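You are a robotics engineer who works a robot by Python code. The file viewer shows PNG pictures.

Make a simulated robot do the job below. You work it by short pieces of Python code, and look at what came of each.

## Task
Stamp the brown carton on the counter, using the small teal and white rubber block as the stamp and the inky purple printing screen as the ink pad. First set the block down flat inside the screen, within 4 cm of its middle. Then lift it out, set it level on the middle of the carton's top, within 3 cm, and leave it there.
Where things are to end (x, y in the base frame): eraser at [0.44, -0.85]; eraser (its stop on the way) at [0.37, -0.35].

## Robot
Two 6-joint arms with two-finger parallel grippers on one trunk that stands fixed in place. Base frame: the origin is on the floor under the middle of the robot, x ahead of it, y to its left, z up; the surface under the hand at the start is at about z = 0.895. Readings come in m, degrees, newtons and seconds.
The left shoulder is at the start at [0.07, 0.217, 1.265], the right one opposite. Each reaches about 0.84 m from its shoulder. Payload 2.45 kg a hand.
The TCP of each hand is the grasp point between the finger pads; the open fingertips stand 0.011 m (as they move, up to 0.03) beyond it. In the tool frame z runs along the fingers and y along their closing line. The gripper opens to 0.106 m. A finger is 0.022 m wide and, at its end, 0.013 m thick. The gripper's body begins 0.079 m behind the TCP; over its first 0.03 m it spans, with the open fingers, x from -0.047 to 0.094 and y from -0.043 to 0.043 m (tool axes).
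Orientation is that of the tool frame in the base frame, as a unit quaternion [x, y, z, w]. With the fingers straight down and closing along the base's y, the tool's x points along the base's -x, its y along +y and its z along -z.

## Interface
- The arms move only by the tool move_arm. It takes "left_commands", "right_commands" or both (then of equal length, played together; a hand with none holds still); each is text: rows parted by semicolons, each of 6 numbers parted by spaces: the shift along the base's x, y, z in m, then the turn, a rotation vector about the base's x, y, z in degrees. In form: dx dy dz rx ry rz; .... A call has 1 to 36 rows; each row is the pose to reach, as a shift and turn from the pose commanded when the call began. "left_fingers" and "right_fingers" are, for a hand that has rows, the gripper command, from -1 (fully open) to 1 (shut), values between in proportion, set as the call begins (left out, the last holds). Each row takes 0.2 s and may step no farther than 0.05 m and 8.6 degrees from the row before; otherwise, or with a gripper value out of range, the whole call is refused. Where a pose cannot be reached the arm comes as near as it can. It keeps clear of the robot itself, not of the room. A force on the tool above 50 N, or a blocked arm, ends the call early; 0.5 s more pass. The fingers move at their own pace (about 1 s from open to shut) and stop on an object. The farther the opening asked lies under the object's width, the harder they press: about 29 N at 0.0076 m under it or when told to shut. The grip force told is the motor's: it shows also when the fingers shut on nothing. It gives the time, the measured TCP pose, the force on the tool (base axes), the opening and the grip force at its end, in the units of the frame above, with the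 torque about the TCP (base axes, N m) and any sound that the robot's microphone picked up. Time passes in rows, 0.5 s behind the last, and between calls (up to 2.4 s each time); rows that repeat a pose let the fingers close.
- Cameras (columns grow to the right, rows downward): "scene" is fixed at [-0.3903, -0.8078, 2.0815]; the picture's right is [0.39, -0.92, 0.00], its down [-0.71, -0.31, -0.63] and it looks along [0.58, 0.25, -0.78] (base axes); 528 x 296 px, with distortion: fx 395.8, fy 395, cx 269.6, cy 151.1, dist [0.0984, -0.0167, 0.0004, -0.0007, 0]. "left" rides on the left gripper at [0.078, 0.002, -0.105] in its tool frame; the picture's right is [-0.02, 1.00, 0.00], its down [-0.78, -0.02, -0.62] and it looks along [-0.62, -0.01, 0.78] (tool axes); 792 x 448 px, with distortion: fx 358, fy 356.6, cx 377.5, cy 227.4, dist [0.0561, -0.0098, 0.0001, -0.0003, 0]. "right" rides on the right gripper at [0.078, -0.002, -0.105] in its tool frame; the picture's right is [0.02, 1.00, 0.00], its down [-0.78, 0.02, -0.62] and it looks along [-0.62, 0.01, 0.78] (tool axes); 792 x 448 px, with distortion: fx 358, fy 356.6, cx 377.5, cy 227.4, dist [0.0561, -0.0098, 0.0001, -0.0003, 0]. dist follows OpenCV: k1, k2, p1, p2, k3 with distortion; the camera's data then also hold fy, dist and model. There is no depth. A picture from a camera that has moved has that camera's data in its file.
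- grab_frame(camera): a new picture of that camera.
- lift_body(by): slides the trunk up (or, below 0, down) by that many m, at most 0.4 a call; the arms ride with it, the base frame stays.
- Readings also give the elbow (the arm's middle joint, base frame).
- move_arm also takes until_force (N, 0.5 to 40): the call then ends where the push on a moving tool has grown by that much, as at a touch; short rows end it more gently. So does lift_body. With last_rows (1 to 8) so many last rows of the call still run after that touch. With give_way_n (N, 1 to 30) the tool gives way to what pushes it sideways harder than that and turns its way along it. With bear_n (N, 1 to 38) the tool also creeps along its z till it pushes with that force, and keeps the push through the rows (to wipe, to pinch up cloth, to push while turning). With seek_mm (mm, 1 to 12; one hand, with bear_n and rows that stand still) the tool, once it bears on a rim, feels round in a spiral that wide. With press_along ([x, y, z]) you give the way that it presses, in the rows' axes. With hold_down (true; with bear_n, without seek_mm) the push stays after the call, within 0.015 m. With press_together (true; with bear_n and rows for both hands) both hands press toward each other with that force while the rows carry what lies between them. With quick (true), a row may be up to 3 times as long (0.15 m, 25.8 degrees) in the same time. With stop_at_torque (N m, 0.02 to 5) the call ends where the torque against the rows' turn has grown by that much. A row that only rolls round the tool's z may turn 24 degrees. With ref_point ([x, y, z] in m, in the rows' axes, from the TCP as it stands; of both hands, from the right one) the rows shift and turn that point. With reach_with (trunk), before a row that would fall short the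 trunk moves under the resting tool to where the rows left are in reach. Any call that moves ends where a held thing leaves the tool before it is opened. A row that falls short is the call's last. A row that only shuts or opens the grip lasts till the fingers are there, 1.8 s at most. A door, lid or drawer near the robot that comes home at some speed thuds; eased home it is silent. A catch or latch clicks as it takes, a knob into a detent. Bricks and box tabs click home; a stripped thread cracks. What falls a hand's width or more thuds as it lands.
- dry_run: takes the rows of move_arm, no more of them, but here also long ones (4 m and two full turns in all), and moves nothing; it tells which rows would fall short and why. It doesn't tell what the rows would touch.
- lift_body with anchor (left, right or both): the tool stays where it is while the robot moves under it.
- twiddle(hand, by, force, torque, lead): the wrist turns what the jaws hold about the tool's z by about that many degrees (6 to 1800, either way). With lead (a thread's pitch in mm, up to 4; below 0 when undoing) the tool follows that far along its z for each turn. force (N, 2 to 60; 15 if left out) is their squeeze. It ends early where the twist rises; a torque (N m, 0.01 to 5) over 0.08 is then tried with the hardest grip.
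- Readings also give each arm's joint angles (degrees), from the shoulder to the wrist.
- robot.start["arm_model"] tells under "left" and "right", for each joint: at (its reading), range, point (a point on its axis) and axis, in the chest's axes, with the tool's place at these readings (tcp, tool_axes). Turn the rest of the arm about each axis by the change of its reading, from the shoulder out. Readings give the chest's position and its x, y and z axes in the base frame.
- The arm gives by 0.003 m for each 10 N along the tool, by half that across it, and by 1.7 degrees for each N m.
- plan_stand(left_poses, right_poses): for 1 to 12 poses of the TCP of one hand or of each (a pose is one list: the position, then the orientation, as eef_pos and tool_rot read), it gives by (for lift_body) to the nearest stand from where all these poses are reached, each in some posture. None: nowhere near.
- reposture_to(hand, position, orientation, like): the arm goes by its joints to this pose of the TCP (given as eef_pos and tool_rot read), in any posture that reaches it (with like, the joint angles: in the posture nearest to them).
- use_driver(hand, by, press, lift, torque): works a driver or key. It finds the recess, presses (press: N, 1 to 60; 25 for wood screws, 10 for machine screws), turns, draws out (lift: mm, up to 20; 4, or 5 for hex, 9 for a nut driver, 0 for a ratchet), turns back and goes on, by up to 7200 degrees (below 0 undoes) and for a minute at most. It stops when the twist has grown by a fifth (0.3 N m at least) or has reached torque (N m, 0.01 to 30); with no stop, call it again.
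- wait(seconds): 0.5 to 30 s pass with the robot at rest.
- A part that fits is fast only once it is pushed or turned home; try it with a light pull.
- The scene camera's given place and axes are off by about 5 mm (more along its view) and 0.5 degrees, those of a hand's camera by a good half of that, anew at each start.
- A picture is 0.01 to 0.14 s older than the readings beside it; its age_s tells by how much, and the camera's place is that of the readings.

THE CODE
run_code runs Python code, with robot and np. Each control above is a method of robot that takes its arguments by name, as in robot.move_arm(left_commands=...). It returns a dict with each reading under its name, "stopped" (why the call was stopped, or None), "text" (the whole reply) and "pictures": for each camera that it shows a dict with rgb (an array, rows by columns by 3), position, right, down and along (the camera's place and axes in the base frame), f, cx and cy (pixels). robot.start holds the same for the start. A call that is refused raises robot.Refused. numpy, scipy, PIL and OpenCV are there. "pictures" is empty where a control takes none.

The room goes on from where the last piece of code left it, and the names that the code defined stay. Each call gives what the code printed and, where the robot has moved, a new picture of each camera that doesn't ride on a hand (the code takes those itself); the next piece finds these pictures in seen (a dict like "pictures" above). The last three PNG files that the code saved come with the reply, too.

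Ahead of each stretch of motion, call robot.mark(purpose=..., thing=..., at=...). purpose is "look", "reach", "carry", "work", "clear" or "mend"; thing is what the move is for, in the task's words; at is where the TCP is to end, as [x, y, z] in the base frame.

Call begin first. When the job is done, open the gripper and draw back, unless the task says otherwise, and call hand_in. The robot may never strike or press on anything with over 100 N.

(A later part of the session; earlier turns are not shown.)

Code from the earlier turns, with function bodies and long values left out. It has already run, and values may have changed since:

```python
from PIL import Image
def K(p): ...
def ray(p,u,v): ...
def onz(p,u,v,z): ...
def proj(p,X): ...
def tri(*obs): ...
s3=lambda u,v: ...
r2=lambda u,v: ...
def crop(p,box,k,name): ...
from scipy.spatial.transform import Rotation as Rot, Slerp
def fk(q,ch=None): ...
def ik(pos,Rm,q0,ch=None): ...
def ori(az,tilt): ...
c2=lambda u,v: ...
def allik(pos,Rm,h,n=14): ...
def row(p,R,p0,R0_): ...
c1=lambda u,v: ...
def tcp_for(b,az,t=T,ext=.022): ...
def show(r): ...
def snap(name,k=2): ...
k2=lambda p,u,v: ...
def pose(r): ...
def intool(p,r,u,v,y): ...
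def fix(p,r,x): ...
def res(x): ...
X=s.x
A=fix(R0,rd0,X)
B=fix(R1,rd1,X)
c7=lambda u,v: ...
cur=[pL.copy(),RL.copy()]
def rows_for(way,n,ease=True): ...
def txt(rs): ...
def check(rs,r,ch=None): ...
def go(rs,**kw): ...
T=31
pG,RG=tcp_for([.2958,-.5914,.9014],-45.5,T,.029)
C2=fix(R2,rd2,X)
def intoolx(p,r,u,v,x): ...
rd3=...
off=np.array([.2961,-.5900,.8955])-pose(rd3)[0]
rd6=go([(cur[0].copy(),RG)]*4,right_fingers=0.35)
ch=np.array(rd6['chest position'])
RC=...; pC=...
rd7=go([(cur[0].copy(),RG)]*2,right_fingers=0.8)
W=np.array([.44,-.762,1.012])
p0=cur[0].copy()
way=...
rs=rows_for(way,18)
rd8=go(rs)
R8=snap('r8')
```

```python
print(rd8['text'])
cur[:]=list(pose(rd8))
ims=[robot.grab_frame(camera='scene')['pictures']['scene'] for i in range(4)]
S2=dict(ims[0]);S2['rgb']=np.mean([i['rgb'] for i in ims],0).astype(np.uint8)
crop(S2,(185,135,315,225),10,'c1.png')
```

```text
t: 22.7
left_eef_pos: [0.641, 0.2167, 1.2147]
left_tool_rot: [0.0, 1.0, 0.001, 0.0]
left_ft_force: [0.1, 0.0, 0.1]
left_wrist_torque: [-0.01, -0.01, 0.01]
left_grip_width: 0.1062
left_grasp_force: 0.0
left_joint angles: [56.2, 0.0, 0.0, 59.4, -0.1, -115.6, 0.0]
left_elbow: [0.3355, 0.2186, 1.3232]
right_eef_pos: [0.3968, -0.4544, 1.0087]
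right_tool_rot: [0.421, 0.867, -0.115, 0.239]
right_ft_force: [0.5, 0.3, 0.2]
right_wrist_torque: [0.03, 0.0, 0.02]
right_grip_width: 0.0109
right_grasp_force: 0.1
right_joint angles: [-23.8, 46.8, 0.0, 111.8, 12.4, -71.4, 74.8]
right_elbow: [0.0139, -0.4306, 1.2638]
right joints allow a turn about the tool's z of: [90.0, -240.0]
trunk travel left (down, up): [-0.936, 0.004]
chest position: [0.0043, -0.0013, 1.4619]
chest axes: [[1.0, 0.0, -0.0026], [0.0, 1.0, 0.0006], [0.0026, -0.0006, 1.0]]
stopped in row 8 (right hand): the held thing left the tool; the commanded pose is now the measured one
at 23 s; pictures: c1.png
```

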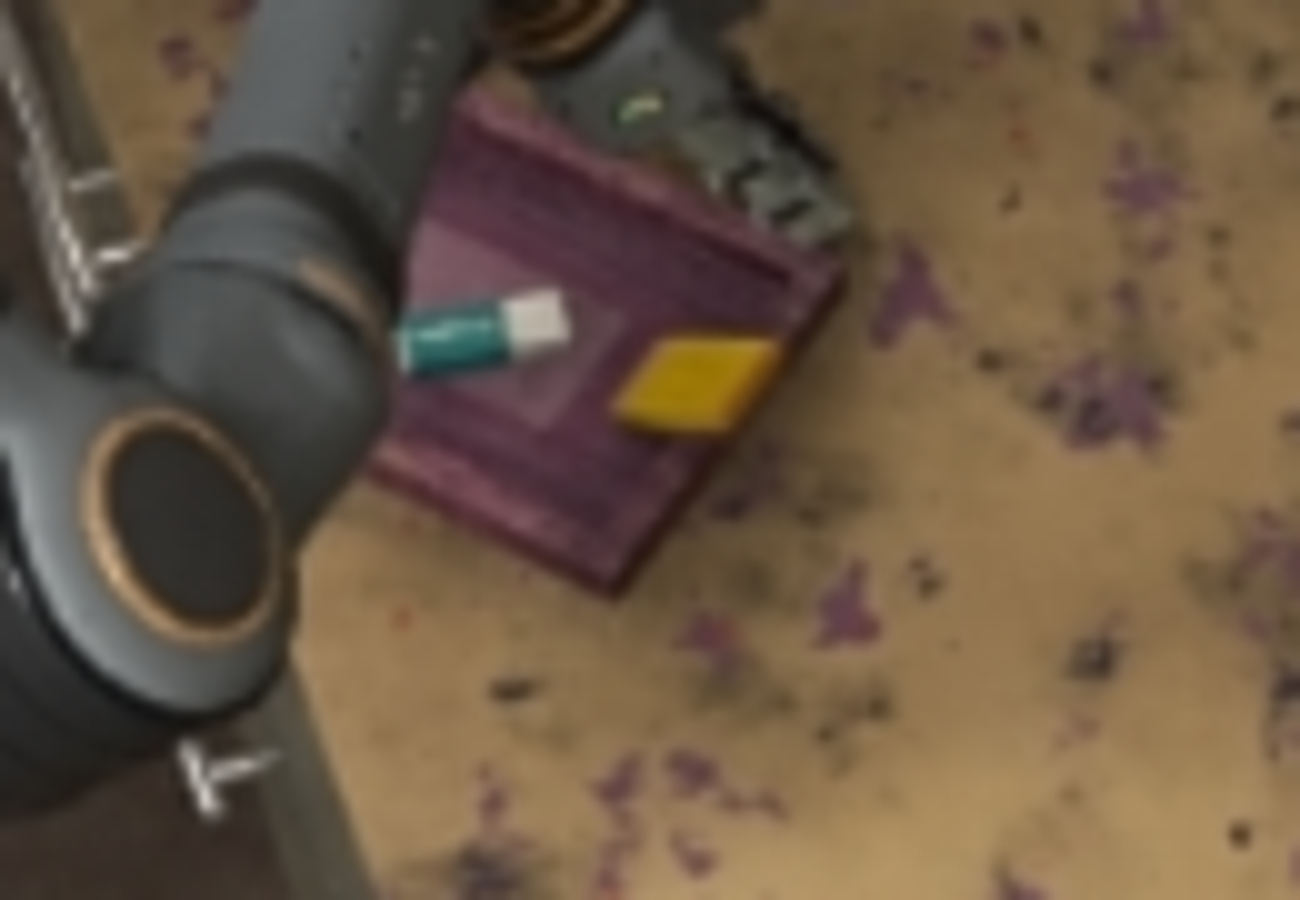

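```python
def blk(uvs):
    c=np.array([onz(*c1(*uv),.9065) for uv in uvs]);d=(c[1]+c[2]-c[0]-c[3])/2;return c.mean(0),np.degrees(np.arctan2(d[1],d[0])),np.linalg.norm(d)
o=blk([(932,684),(1092,634),(1120,682),(957,737)]);n=blk([(402,325),(557,290),(572,335),(412,368)]);print(o,n)
bn=n[0]+np.array([.2961,-.590,.9065])-o[0];azn=n[1]-45.5-o[1];print(bn,azn)
RG2=ori(azn,T);off2=Rot.from_euler('z',azn+45.5,degrees=True).apply(off)
pG2=np.array([bn[0],bn[1],.8955])-off2;print(pG2)
robot.mark(purpose='mend',thing='teal and white rubber block, which slipped back into the screen',at=pG2.tolist())
rs=rows_for([(pG2+[.008,-.025,.06],RG2),(pG2+[0,0,.022],RG2)],9)
rd9=go(rs,right_fingers=0.2);R9=snap('r9')
```

```text
(array([ 0.3009, -0.5772,  0.9065]), np.float64(-46.21704499570177), np.float64(0.06019887699653582)) (array([ 0.3646, -0.3373,  0.9065]), np.float64(-51.482892957244445), np.float64(0.05933900137288745))
[ 0.3598 -0.3502  0.9065] -50.765847961542676
[ 0.3487 -0.3387  0.928 ]
every row is in reach
{'stopped': None, 't': 25.0, 'right_eef_pos': [0.3491, -0.3401, 0.9517], 'right_tool_rot': [0.413, 0.87, -0.115, 0.243], 'right_ft_force': [0.6, 0.1, -0.5], 'right_grip_width': 0.0416, 'right_grasp_force': 0.1, 'right_joint angles': [-28.6, 10.6, 0.0, 114.5, -17.9, -68.6, 61.4], 'chest position': [0.0043, -0.0009, 1.4619]}
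at 25 s; pictures: scene, r9.png
```

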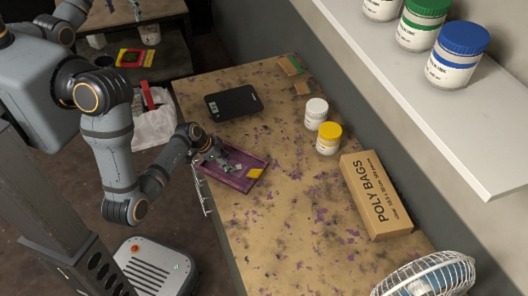

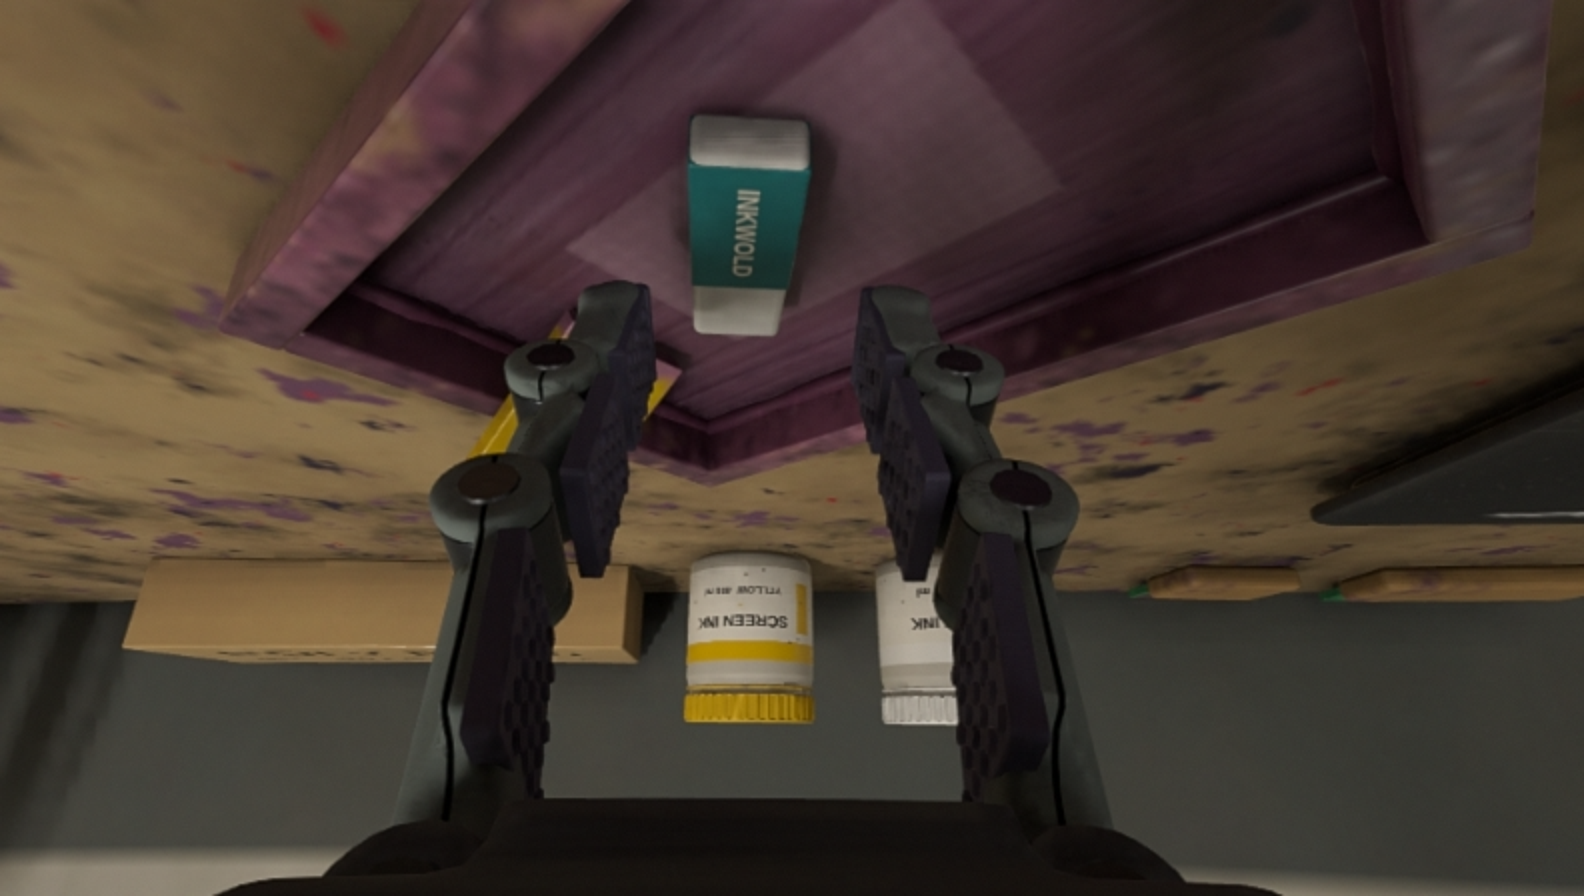

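```python
C9=fix(R9,rd9,X)
def blk2(p,uvs,z):
    c=np.array([onz(*k2(p,*uv),z) for uv in uvs]);d=(c[2]+c[3]-c[0]-c[1])/2;return c.mean(0),np.degrees(np.arctan2(d[1],d[0])),np.linalg.norm(d),np.linalg.norm(c[1]-c[0])
b9=blk2(C9,[(687,164),(811,170),(778,336),(695,333)],.907);print(b9)
print(blk2(C2,[(696,174),(822,175),(798,345),(716,344)],.907))
def aztilt(r):
    R=pose(r)[1];return np.degrees(np.arctan2(R[1,1],R[0,1]))-90,np.degrees(np.arccos(-R[2,2])),np.degrees(np.arcsin(R[2,1]))
for r in (rd3,rd7,rd8,rd9):print(aztilt(r))
print(pose(rd9)[0]-cur[0])
```

```text
(array([ 0.3591, -0.3539,  0.907 ]), np.float64(-53.807636105225626), np.float64(0.05889972386222131), np.float64(0.02241667258184472))
(array([ 0.296 , -0.5894,  0.907 ]), np.float64(-45.11683974270761), np.float64(0.05785085414131489), np.float64(0.021981559375840096))
(np.float64(-45.585233771699286), np.float64(30.910473841828225), np.float64(-0.2244877864414273))
(np.float64(-45.621567867695745), np.float64(31.001908548472564), np.float64(0.20652892686663196))
(np.float64(-51.77195061006051), np.float64(30.772443527827996), np.float64(0.10481262770808819))
(np.float64(-50.778679451896416), np.float64(31.19440504560625), np.float64(0.03541789639352904))
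[ 0.0004 -0.0014  0.0017]
at 25 s; pictures: none, as the robot has not moved
```

```python
azn=-54.0;RG2=ori(azn,T);u=np.array([np.cos(np.radians(azn)),np.sin(np.radians(azn)),0])
bB=np.array([.3593,-.3542,.8957])
pG2=bB-u*.013;pG2[2]=.9262
r=go(rows_for([(pG2-[.0003,-.001,.0012],RG2)],5),until_force=3)
if not r['stopped'] and abs(r['right_eef_pos'][2]-.9262)<.0013:
    rd10=go([(cur[0].copy(),RG2)]*3,right_fingers=1.0)
R10=snap('r10')
```

```text
every row is in reach
{'stopped': "stopped in row 5 (right hand): the force on the tool changed by as much as was asked; the commanded pose now lies on the row's line, as far along as the tool got", 't': 27.0, 'right_eef_pos': [0.3505, -0.3421, 0.9275], 'right_tool_rot': [0.436, 0.859, -0.122, 0.237], 'right_ft_force': [0.1, -0.7, 1.7], 'right_grip_width': 0.0416, 'right_grasp_force': 0.0, 'right_joint angles': [-26.2, 8.9, 0.0, 108.8, -20.0, -66.9, 64.4], 'chest position': [0.0045, -0.0009, 1.4619]}
at 27 s; pictures: scene, r10.png
```

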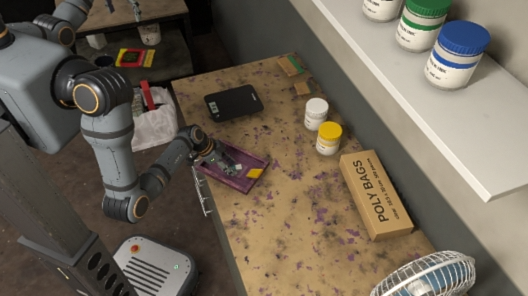

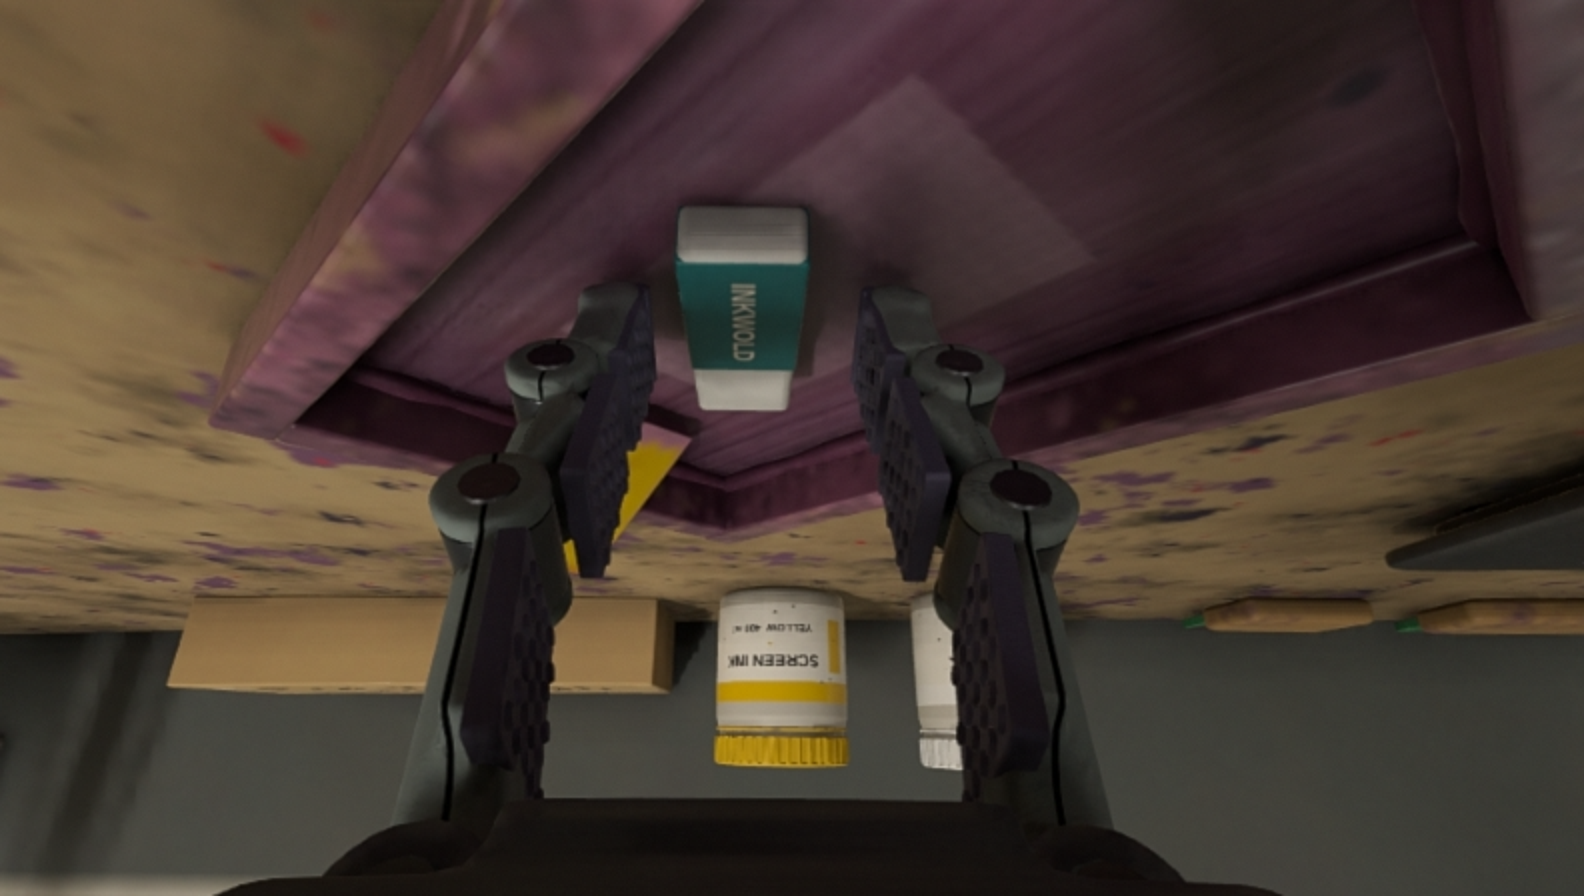

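```python
print(r['right_ft_force'],r['right_wrist_torque'],aztilt(r))
C10=fix(R10,r,X);b10=blk2(C10,[(676,262),(809,263),(788,410),(700,409)],.907);print(b10)
t,R=pose(r);print(R.T@(b10[0]-t))
```

```text
[0.1, -0.7, 1.7] [-0.01, -0.02, -0.02] (np.float64(-53.86821565984268), np.float64(30.93444469887394), np.float64(-0.16815457663315259))
(array([ 0.3583, -0.3537,  0.907 ]), np.float64(-53.80255907139024), np.float64(0.05782826002679647), np.float64(0.02192972108596538))
[-0.0015 -0.0005  0.0248]
at 27 s; pictures: none, as the robot has not moved
```

```python
pp=cur[0]-RG2[:,1]*.0015+[0,0,.0005]
rd10=go([(pp,RG2)]*3,right_fingers=1.0);R10=snap('r10',1)
assert .018<rd10['right_grip_width']<.024
robot.mark(purpose='carry',thing='teal and white rubber block, onto the brown carton',at=pC.tolist())
p0=cur[0].copy()
rd11=go(rows_for([(p0+[0,0,.03],RG2),(p0+[.004,-.012,.055],RG2)],7));R11=snap('r11',1)
```

```text
every row is in reach
{'stopped': None, 't': 27.9, 'right_eef_pos': [0.3508, -0.3425, 0.928], 'right_tool_rot': [0.436, 0.859, -0.122, 0.237], 'right_ft_force': [0.2, 0.5, 1.1], 'right_grip_width': 0.0217, 'right_grasp_force': 29.0, 'right_joint angles': [-26.3, 9.3, 0.0, 109.1, -19.7, -67.0, 64.5], 'chest position': [0.0042, -0.0006, 1.4619]}
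every row is in reach
{'stopped': None, 't': 29.8, 'right_eef_pos': [0.3541, -0.3545, 0.9835], 'right_tool_rot': [0.436, 0.86, -0.123, 0.236], 'right_ft_force': [0.4, 0.0, -0.4], 'right_grip_width': 0.0217, 'right_grasp_force': 29.0, 'right_joint angles': [-27.3, 16.5, 0.0, 119.0, -13.3, -76.5, 65.0], 'chest position': [0.0044, -0.0012, 1.4619]}
at 30 s; pictures: scene, r10.png, r11.png
```

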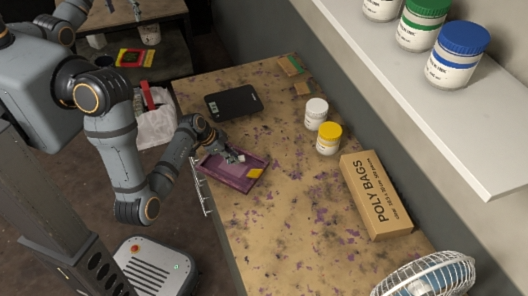

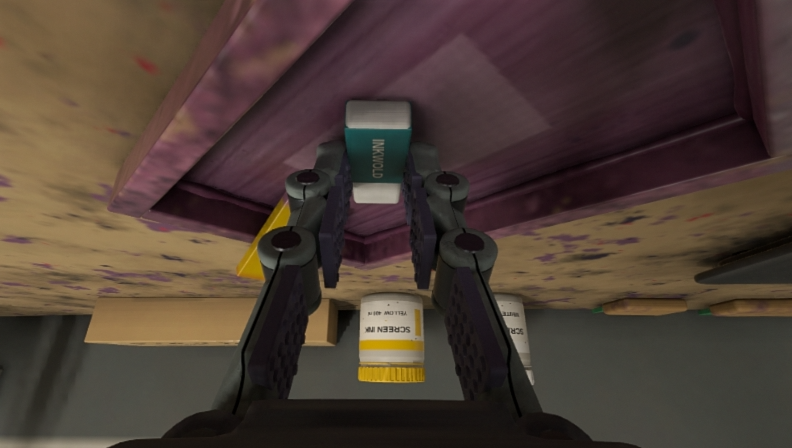

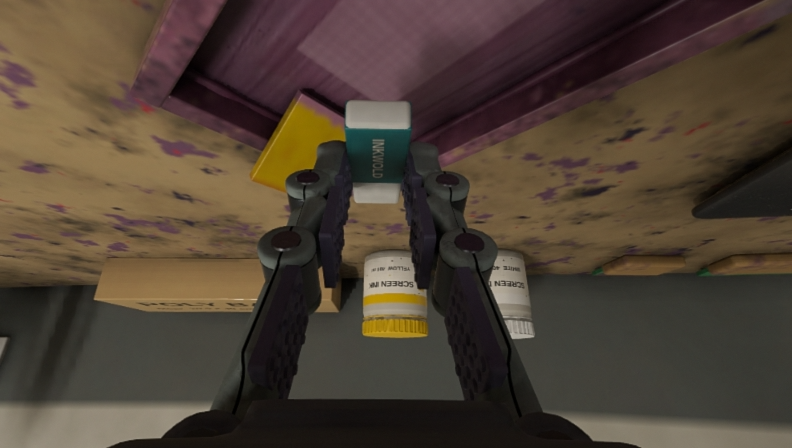

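```python
way=[(np.array([.378,-.415,1.002]),ori(-55,T)),(np.array([.425,-.56,1.012]),ori(-58.5,T)),(W,RC)]
rd12=go(rows_for(way,20))
if not rd12['stopped']:
    rd13=robot.lift_body(by=-0.185,anchor='right');print(rd13['text'])
R13=snap('r13')
```

```text
every row is in reach
{'stopped': None, 't': 35.1, 'right_eef_pos': [0.4388, -0.7623, 1.013], 'right_tool_rot': [0.492, 0.829, -0.138, 0.228], 'right_ft_force': [-0.5, 0.0, -0.1], 'right_grip_width': 0.0217, 'right_grasp_force': 29.1, 'right_joint angles': [18.9, 51.9, 0.0, 39.4, 34.4, -47.7, 30.3], 'chest position': [0.0052, -0.0034, 1.463]}
t: 38.4
left_eef_pos: [0.641, 0.2161, 1.0317]
left_tool_rot: [0.0, 1.0, 0.001, 0.0]
left_ft_force: [0.2, 0.1, -0.2]
left_wrist_torque: [0.02, 0.01, -0.01]
left_grip_width: 0.1062
left_grasp_force: 0.2
left_joint angles: [56.2, 0.0, 0.0, 59.4, 0.0, -115.5, 0.0]
left_elbow: [0.3335, 0.2149, 1.1387]
right_eef_pos: [0.4397, -0.7622, 1.0132]
right_tool_rot: [0.492, 0.829, -0.138, 0.228]
right_ft_force: [1.0, 0.1, -0.3]
right_wrist_torque: [0.0, -0.01, 0.0]
right_grip_width: 0.0217
right_grasp_force: 29.2
right_joint angles: [-0.5, 80.6, 0.0, 67.0, 60.0, -62.4, 44.7]
right_elbow: [0.0977, -0.5123, 1.2311]
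trunk travel left (down, up): [-0.751, 0.189]
chest position: [0.0031, -0.0022, 1.2789]
chest axes: [[1.0, 0.0, -0.0032], [0.0, 1.0, 0.0018], [0.0032, -0.0018, 1.0]]
at 38 s; pictures: scene, r13.png
```

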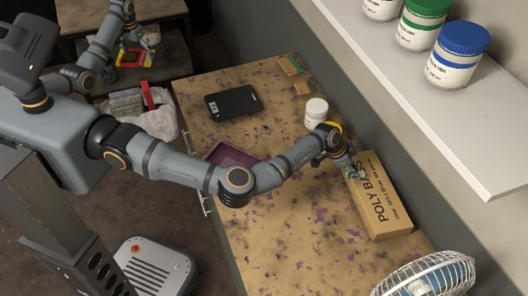

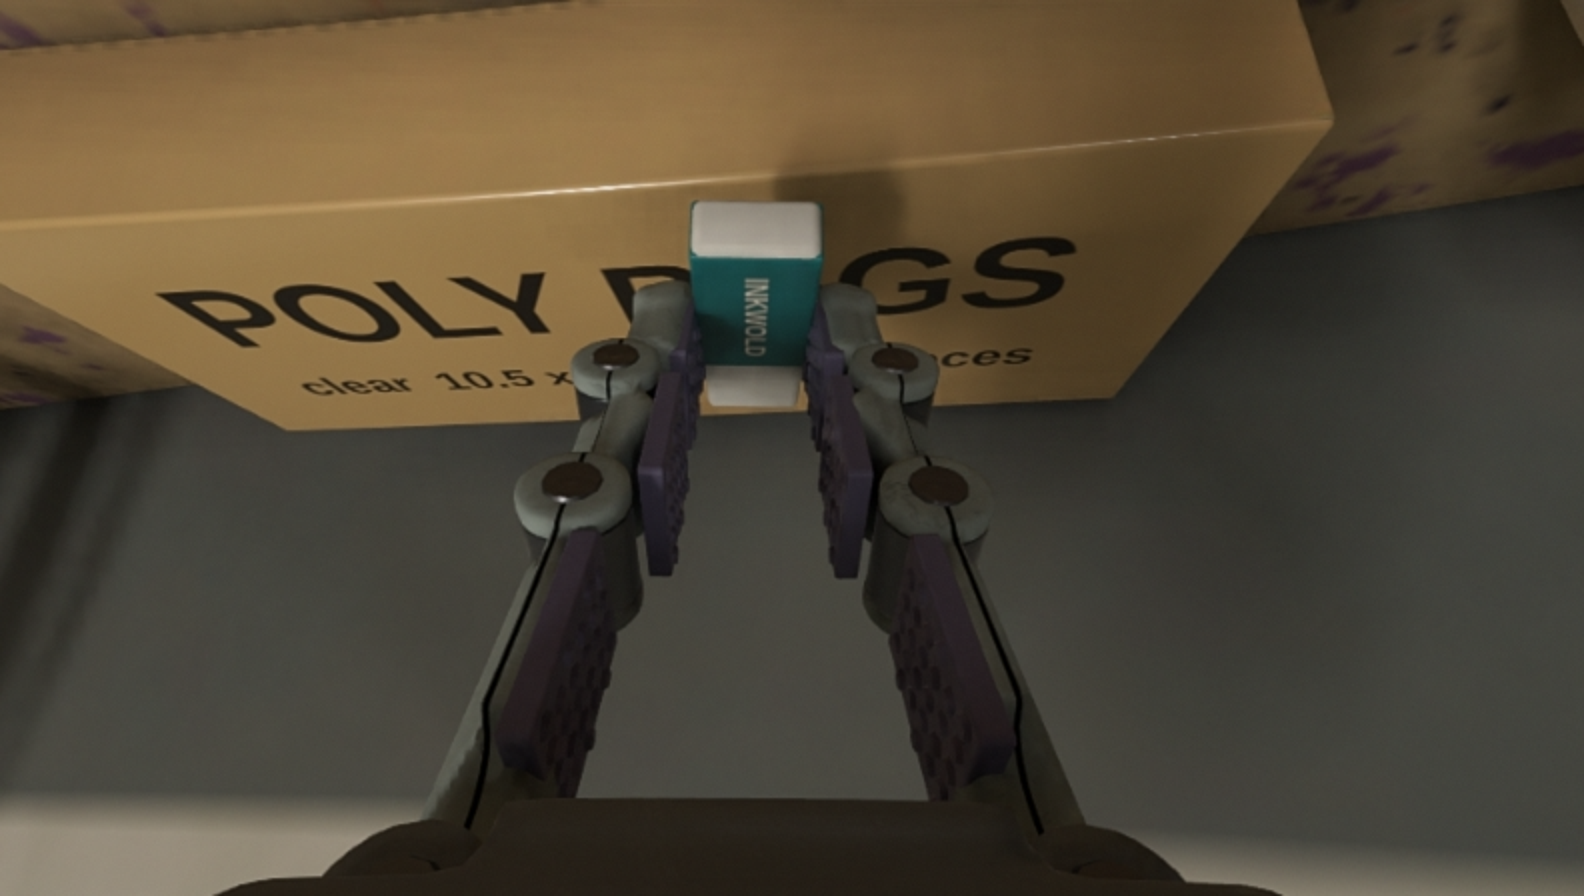

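```python
C13=fix(R13,rd13,X);C8=fix(R8,rd8,X)
f1=tri(k2(A,243,308),k2(B,853,636),k2(C13,1334,120));b1=tri(k2(A,121,418),k2(B,844,706),k2(C13,1114,397))
print(f1,b1)
for z in (.952,.955):
    b2=onz(*k2(C13,286,431),z);f=onz(*k2(C13,1334,120),z);print(b2,f,(b2+f)/2)
print(tri(k2(C13,286,431),k2(C8,216,566),k2(C2,340,656)))
uC=np.array([np.cos(np.radians(-62)),np.sin(np.radians(-62)),0])
pC=np.array([.439,-.848,0])-uC*.0135;pC[2]=.985
rs=rows_for([(pC+[0,.012,.022],RC),(pC+[0,0,.012],RC),(pC-[0,0,.005],RC)],10);check(rs,rd13);print(robot.dry_run(right_commands=txt(rs))['text'])
```

```text
(array([ 0.5331, -0.7022,  0.9526]), [0.0004, 0.0007, 0.0011]) (array([ 0.6065, -0.8004,  0.9522]), [0.0001, 0.0008, 0.0008])
[ 0.3518 -0.9965  0.952 ] [ 0.5356 -0.7028  0.952 ] [ 0.4437 -0.8497  0.952 ]
[ 0.3527 -0.9877  0.955 ] [ 0.5317 -0.7017  0.955 ] [ 0.4422 -0.8447  0.955 ]
(array([ 0.3514, -0.9979,  0.9518]), [0.0003, 0.0011, 0.0013])
[ 0.439  -0.7674  1.012 ] [  7.  76.   0.  64.  54. -65.  41.] 0.0
[ 0.4375 -0.7763  1.0118] [ 10.  74.   0.  61.  53. -66.  38.] 0.0
[ 0.4358 -0.7872  1.0114] [ 14.  72.   0.  58.  51. -66.  35.] 0.0
[ 0.4343 -0.7991  1.0105] [ 19.  70.   0.  53.  48. -66.  30.] 0.0
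[ 0.4331 -0.8109  1.0092] [ 24.  68.   0.  48.  45. -66.  26.] 0.0
[ 0.4327 -0.8221  1.0074] [ 31.  65.   0.  42.  41. -65.  21.] 0.0
[ 0.4327 -0.8333  1.0018] [ 39.  63.   0.  34.  36. -63.  16.] 0.0
[ 0.4327 -0.8361  0.9933] [ 42.  62.   0.  30.  34. -61.  14.] 0.0
[ 0.4327 -0.8361  0.9854] [ 42.  61.   0.  29.  33. -60.  14.] 0.0
[ 0.4327 -0.8361  0.98  ] [ 43.  61.   0.  28.  33. -59.  13.] 0.0
every row is in reach
at 38 s; pictures: scene
```

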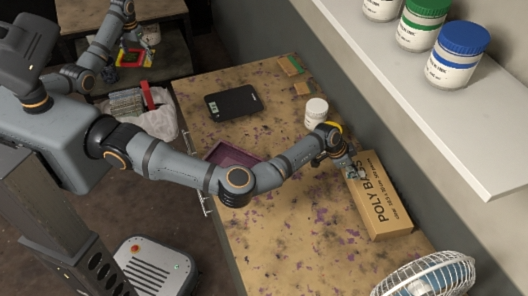

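```python
pC=np.array([.441,-.849,0])-uC*.0135;pC[2]=.985
robot.mark(purpose='carry',thing='teal and white rubber block, onto the middle of the brown carton',at=pC.tolist())
r=go(rows_for([(pC+[0,.014,.023],RC),(pC+[0,0,.012],RC)],8))
if not r['stopped']:
    rd14=go(rows_for([(pC-[0,0,.005],RC)],9,ease=False),until_force=3);print(rd14['right_wrist_torque'],aztilt(rd14))
R14=snap('r14')
```

```text
every row is in reach
{'stopped': None, 't': 40.7, 'right_eef_pos': [0.4346, -0.8362, 0.9983], 'right_tool_rot': [0.495, 0.827, -0.138, 0.229], 'right_ft_force': [0.2, 0.6, -0.1], 'right_grip_width': 0.0217, 'right_grasp_force': 29.4, 'right_joint angles': [40.0, 62.7, 0.0, 32.4, 35.5, -62.4, 14.7], 'chest position': [0.0033, -0.0023, 1.2789]}
every row is in reach
{'stopped': "stopped in row 9 (right hand): the force on the tool changed by as much as was asked; the commanded pose now lies on the row's line, as far along as the tool got", 't': 43.0, 'right_eef_pos': [0.4337, -0.8365, 0.987], 'right_tool_rot': [0.495, 0.827, -0.139, 0.229], 'right_ft_force': [0.1, 0.6, 1.1], 'right_grip_width': 0.0217, 'right_grasp_force': 29.1, 'right_joint angles': [40.2, 61.9, 0.0, 30.7, 35.0, -60.8, 14.3], 'chest position': [0.0032, -0.0021, 1.2788]}
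[-0.04, 0.04, 0.03] (np.float64(-61.856031765838736), np.float64(31.065418316892945), np.float64(-0.18298660421009175))
at 43 s; pictures: scene, r14.png
```

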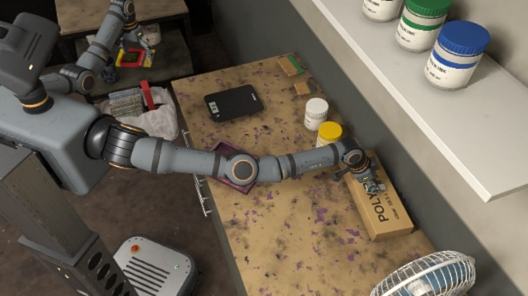

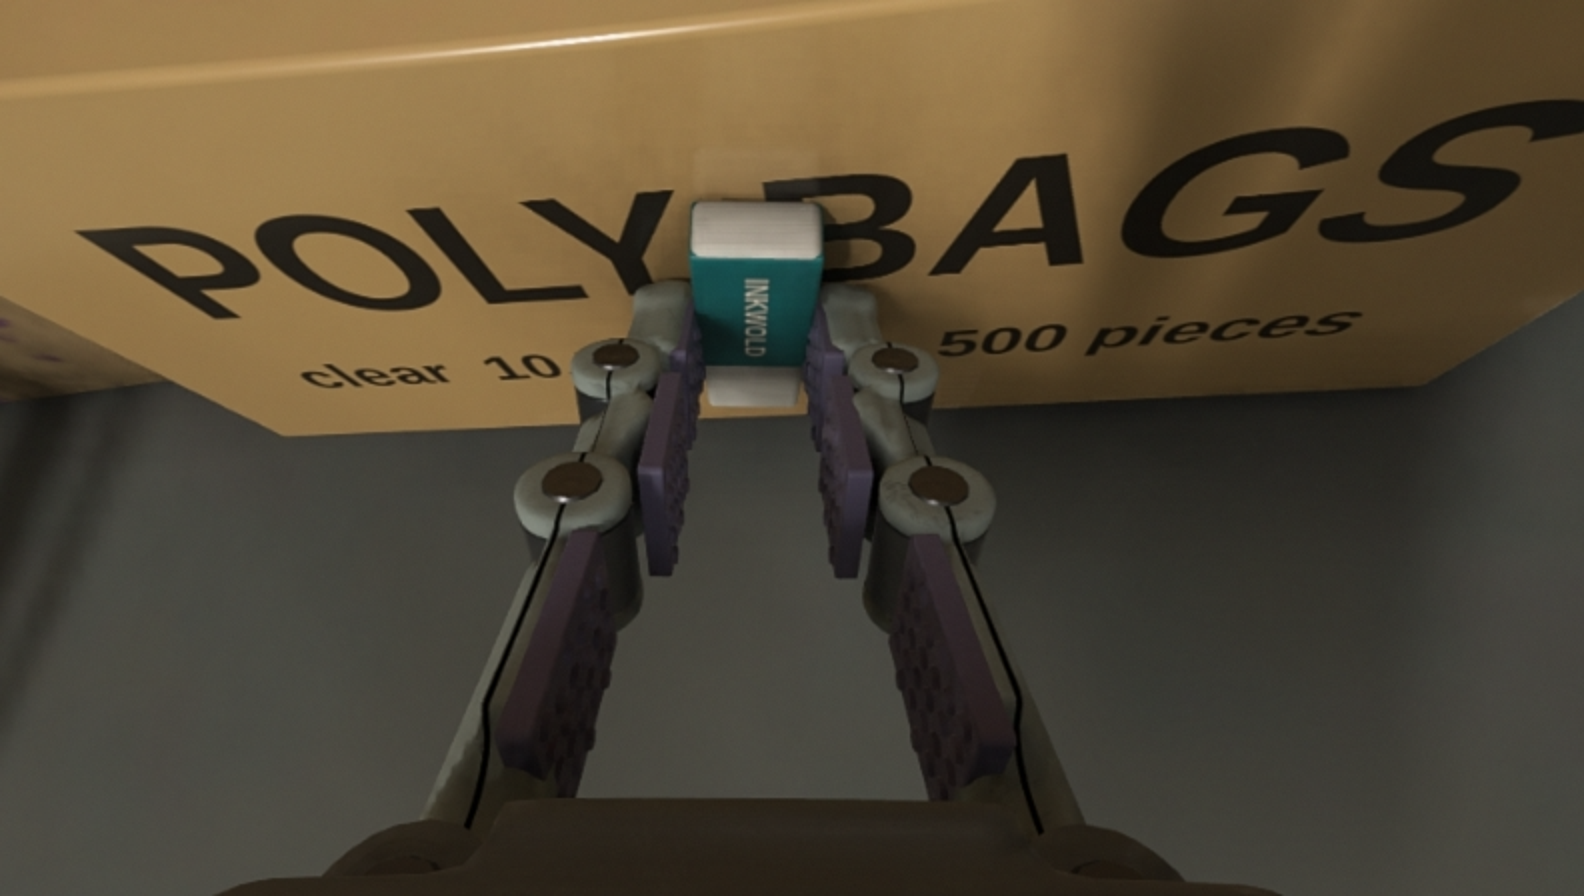

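```python
p0=cur[0].copy();pE=np.array([.455,-.765,1.07])
robot.mark(purpose='clear',thing='teal and white rubber block, left on the carton',at=pE.tolist())
rs=[(p0+[0,0,.0002],RC),(p0+[0,0,.0004],RC)]+rows_for([(p0+[-.002,.008,.028],RC),(pE,RC)],9)
rd15=go(rs,right_fingers=-1.0);R15=snap('r15')
S3=robot.grab_frame(camera='scene')['pictures']['scene'];Image.fromarray(S3['rgb']).resize((1584,888),Image.BICUBIC).save('scene.png')
```

```text
every row is in reach
{'stopped': None, 't': 46.5, 'right_eef_pos': [0.4566, -0.7656, 1.07], 'right_tool_rot': [0.496, 0.826, -0.137, 0.23], 'right_ft_force': [0.4, -0.3, -0.2], 'right_grip_width': 0.1058, 'right_grasp_force': 0.1, 'right_joint angles': [17.7, 75.0, 0.0, 64.3, 50.3, -74.4, 37.8], 'chest position': [0.0031, -0.002, 1.2789]}
at 46 s; pictures: scene, r15.png, scene.png
```

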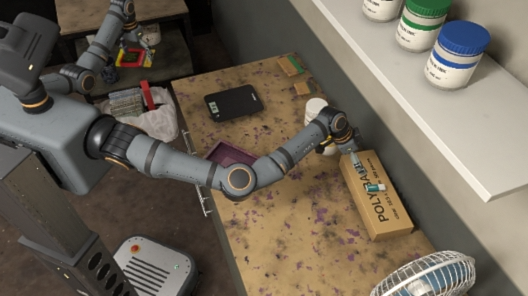

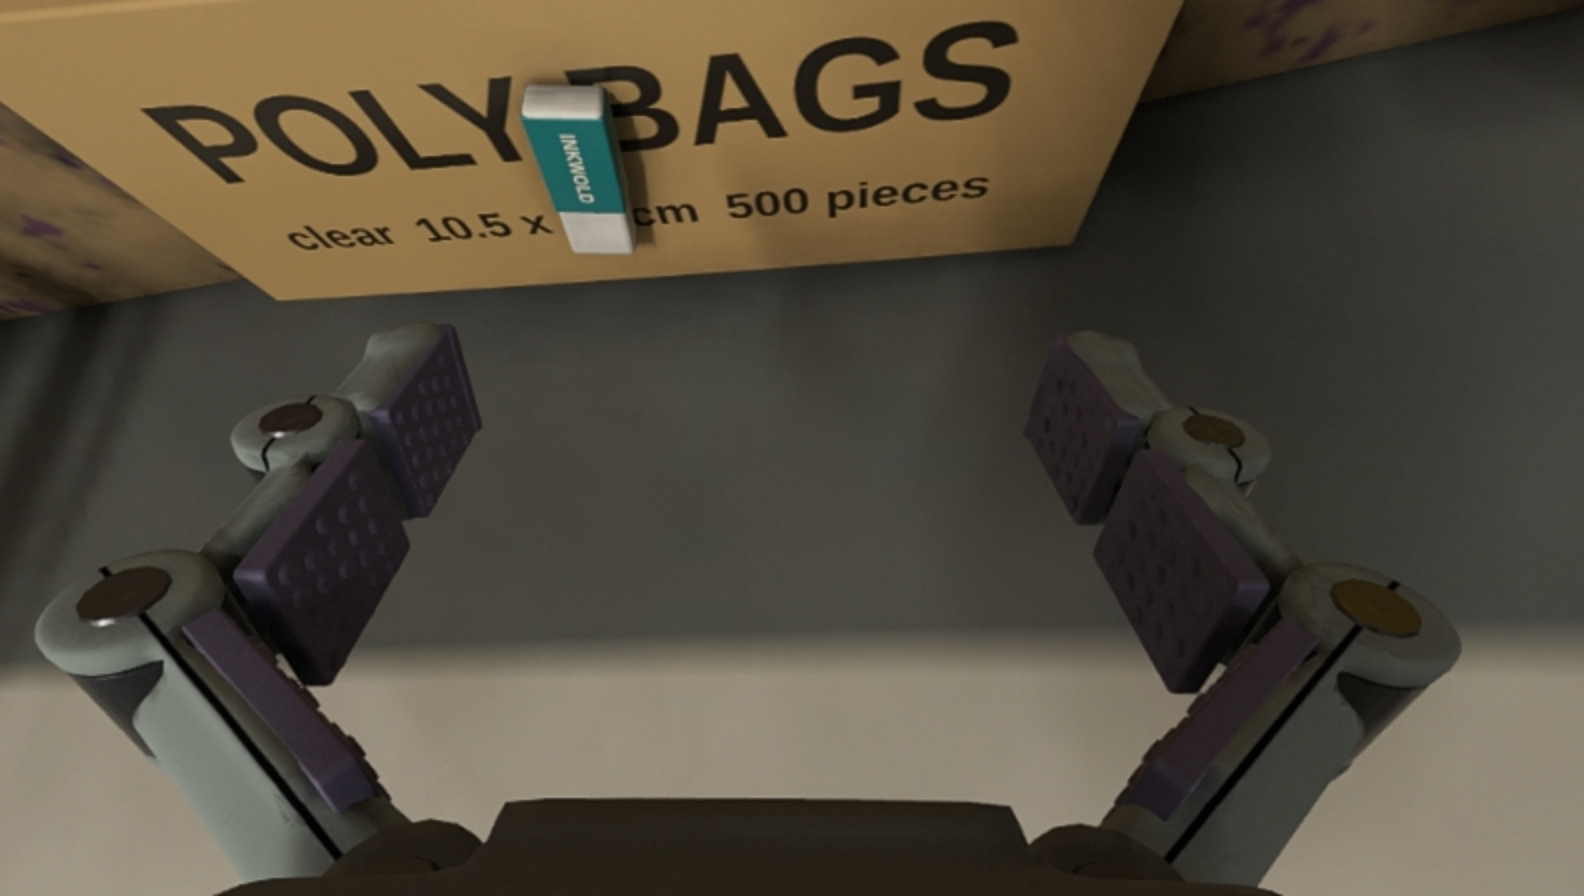

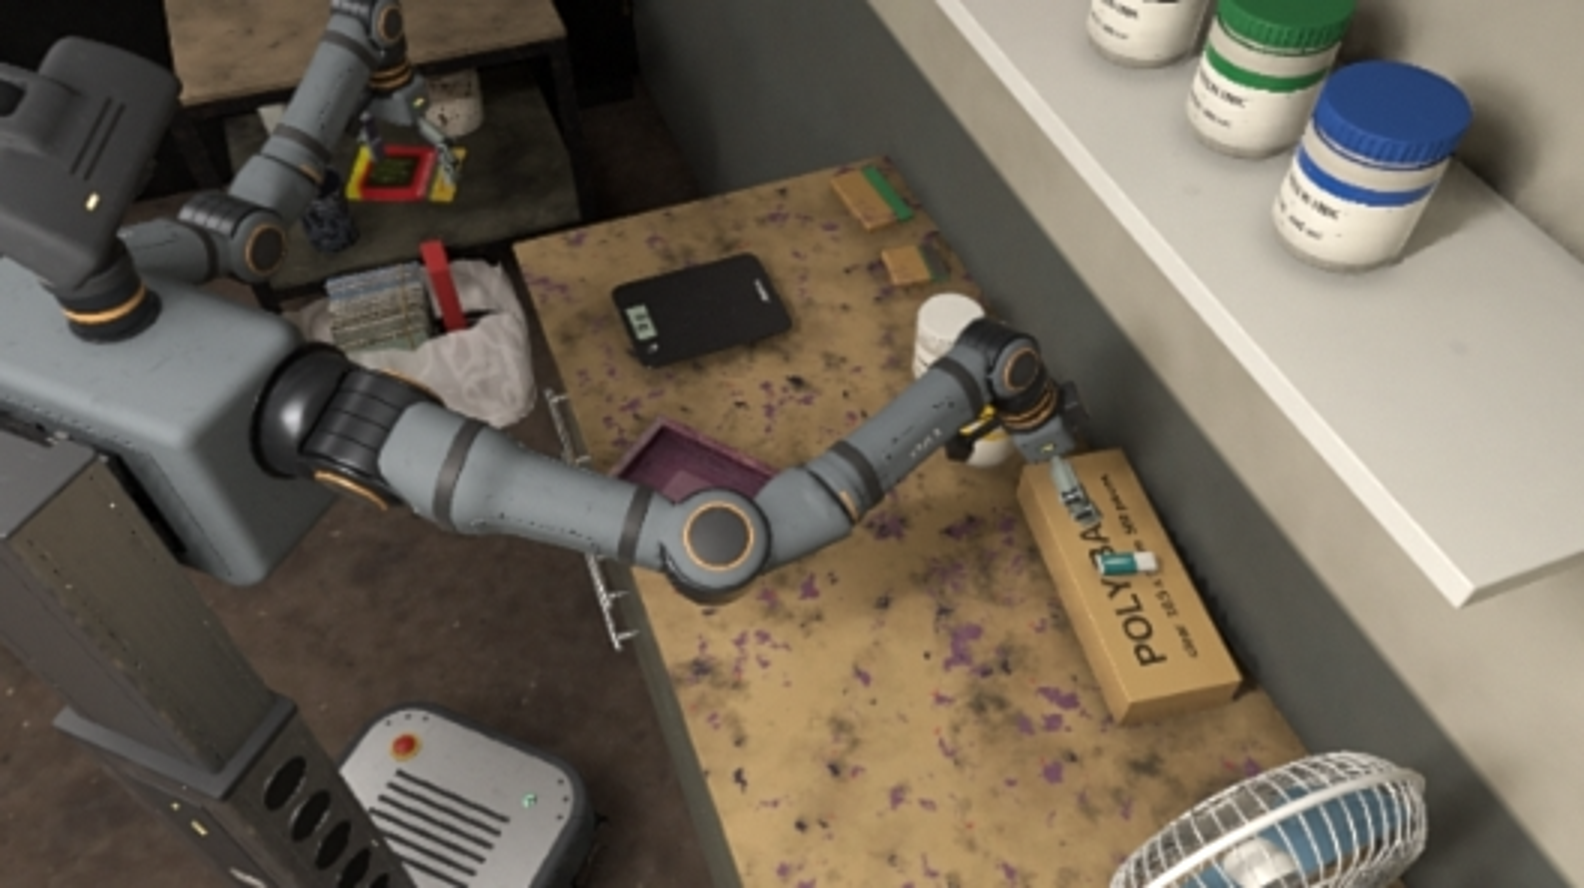

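```python
C15=fix(R15,rd15,X)
b=blk2(C15,[(521,117),(602,119),(633,253),(573,253)],.9655);print(b,np.linalg.norm(b[0][:2]-[.4423,-.850]))
print(onz(*k2(C15,277,300),.954),onz(*k2(C15,1071,244),.954))
```

```text
(array([ 0.44  , -0.8508,  0.9655]), np.float64(-61.93948930693269), np.float64(0.05873962100650467), np.float64(0.021929025635299942)) 0.0024341819901421303
[ 0.3503 -0.9932  0.954 ] [ 0.6048 -0.8029  0.954 ]
at 46 s; pictures: none, as the robot has not moved
```

Request:
hand_in()

```text
Handed in.
```

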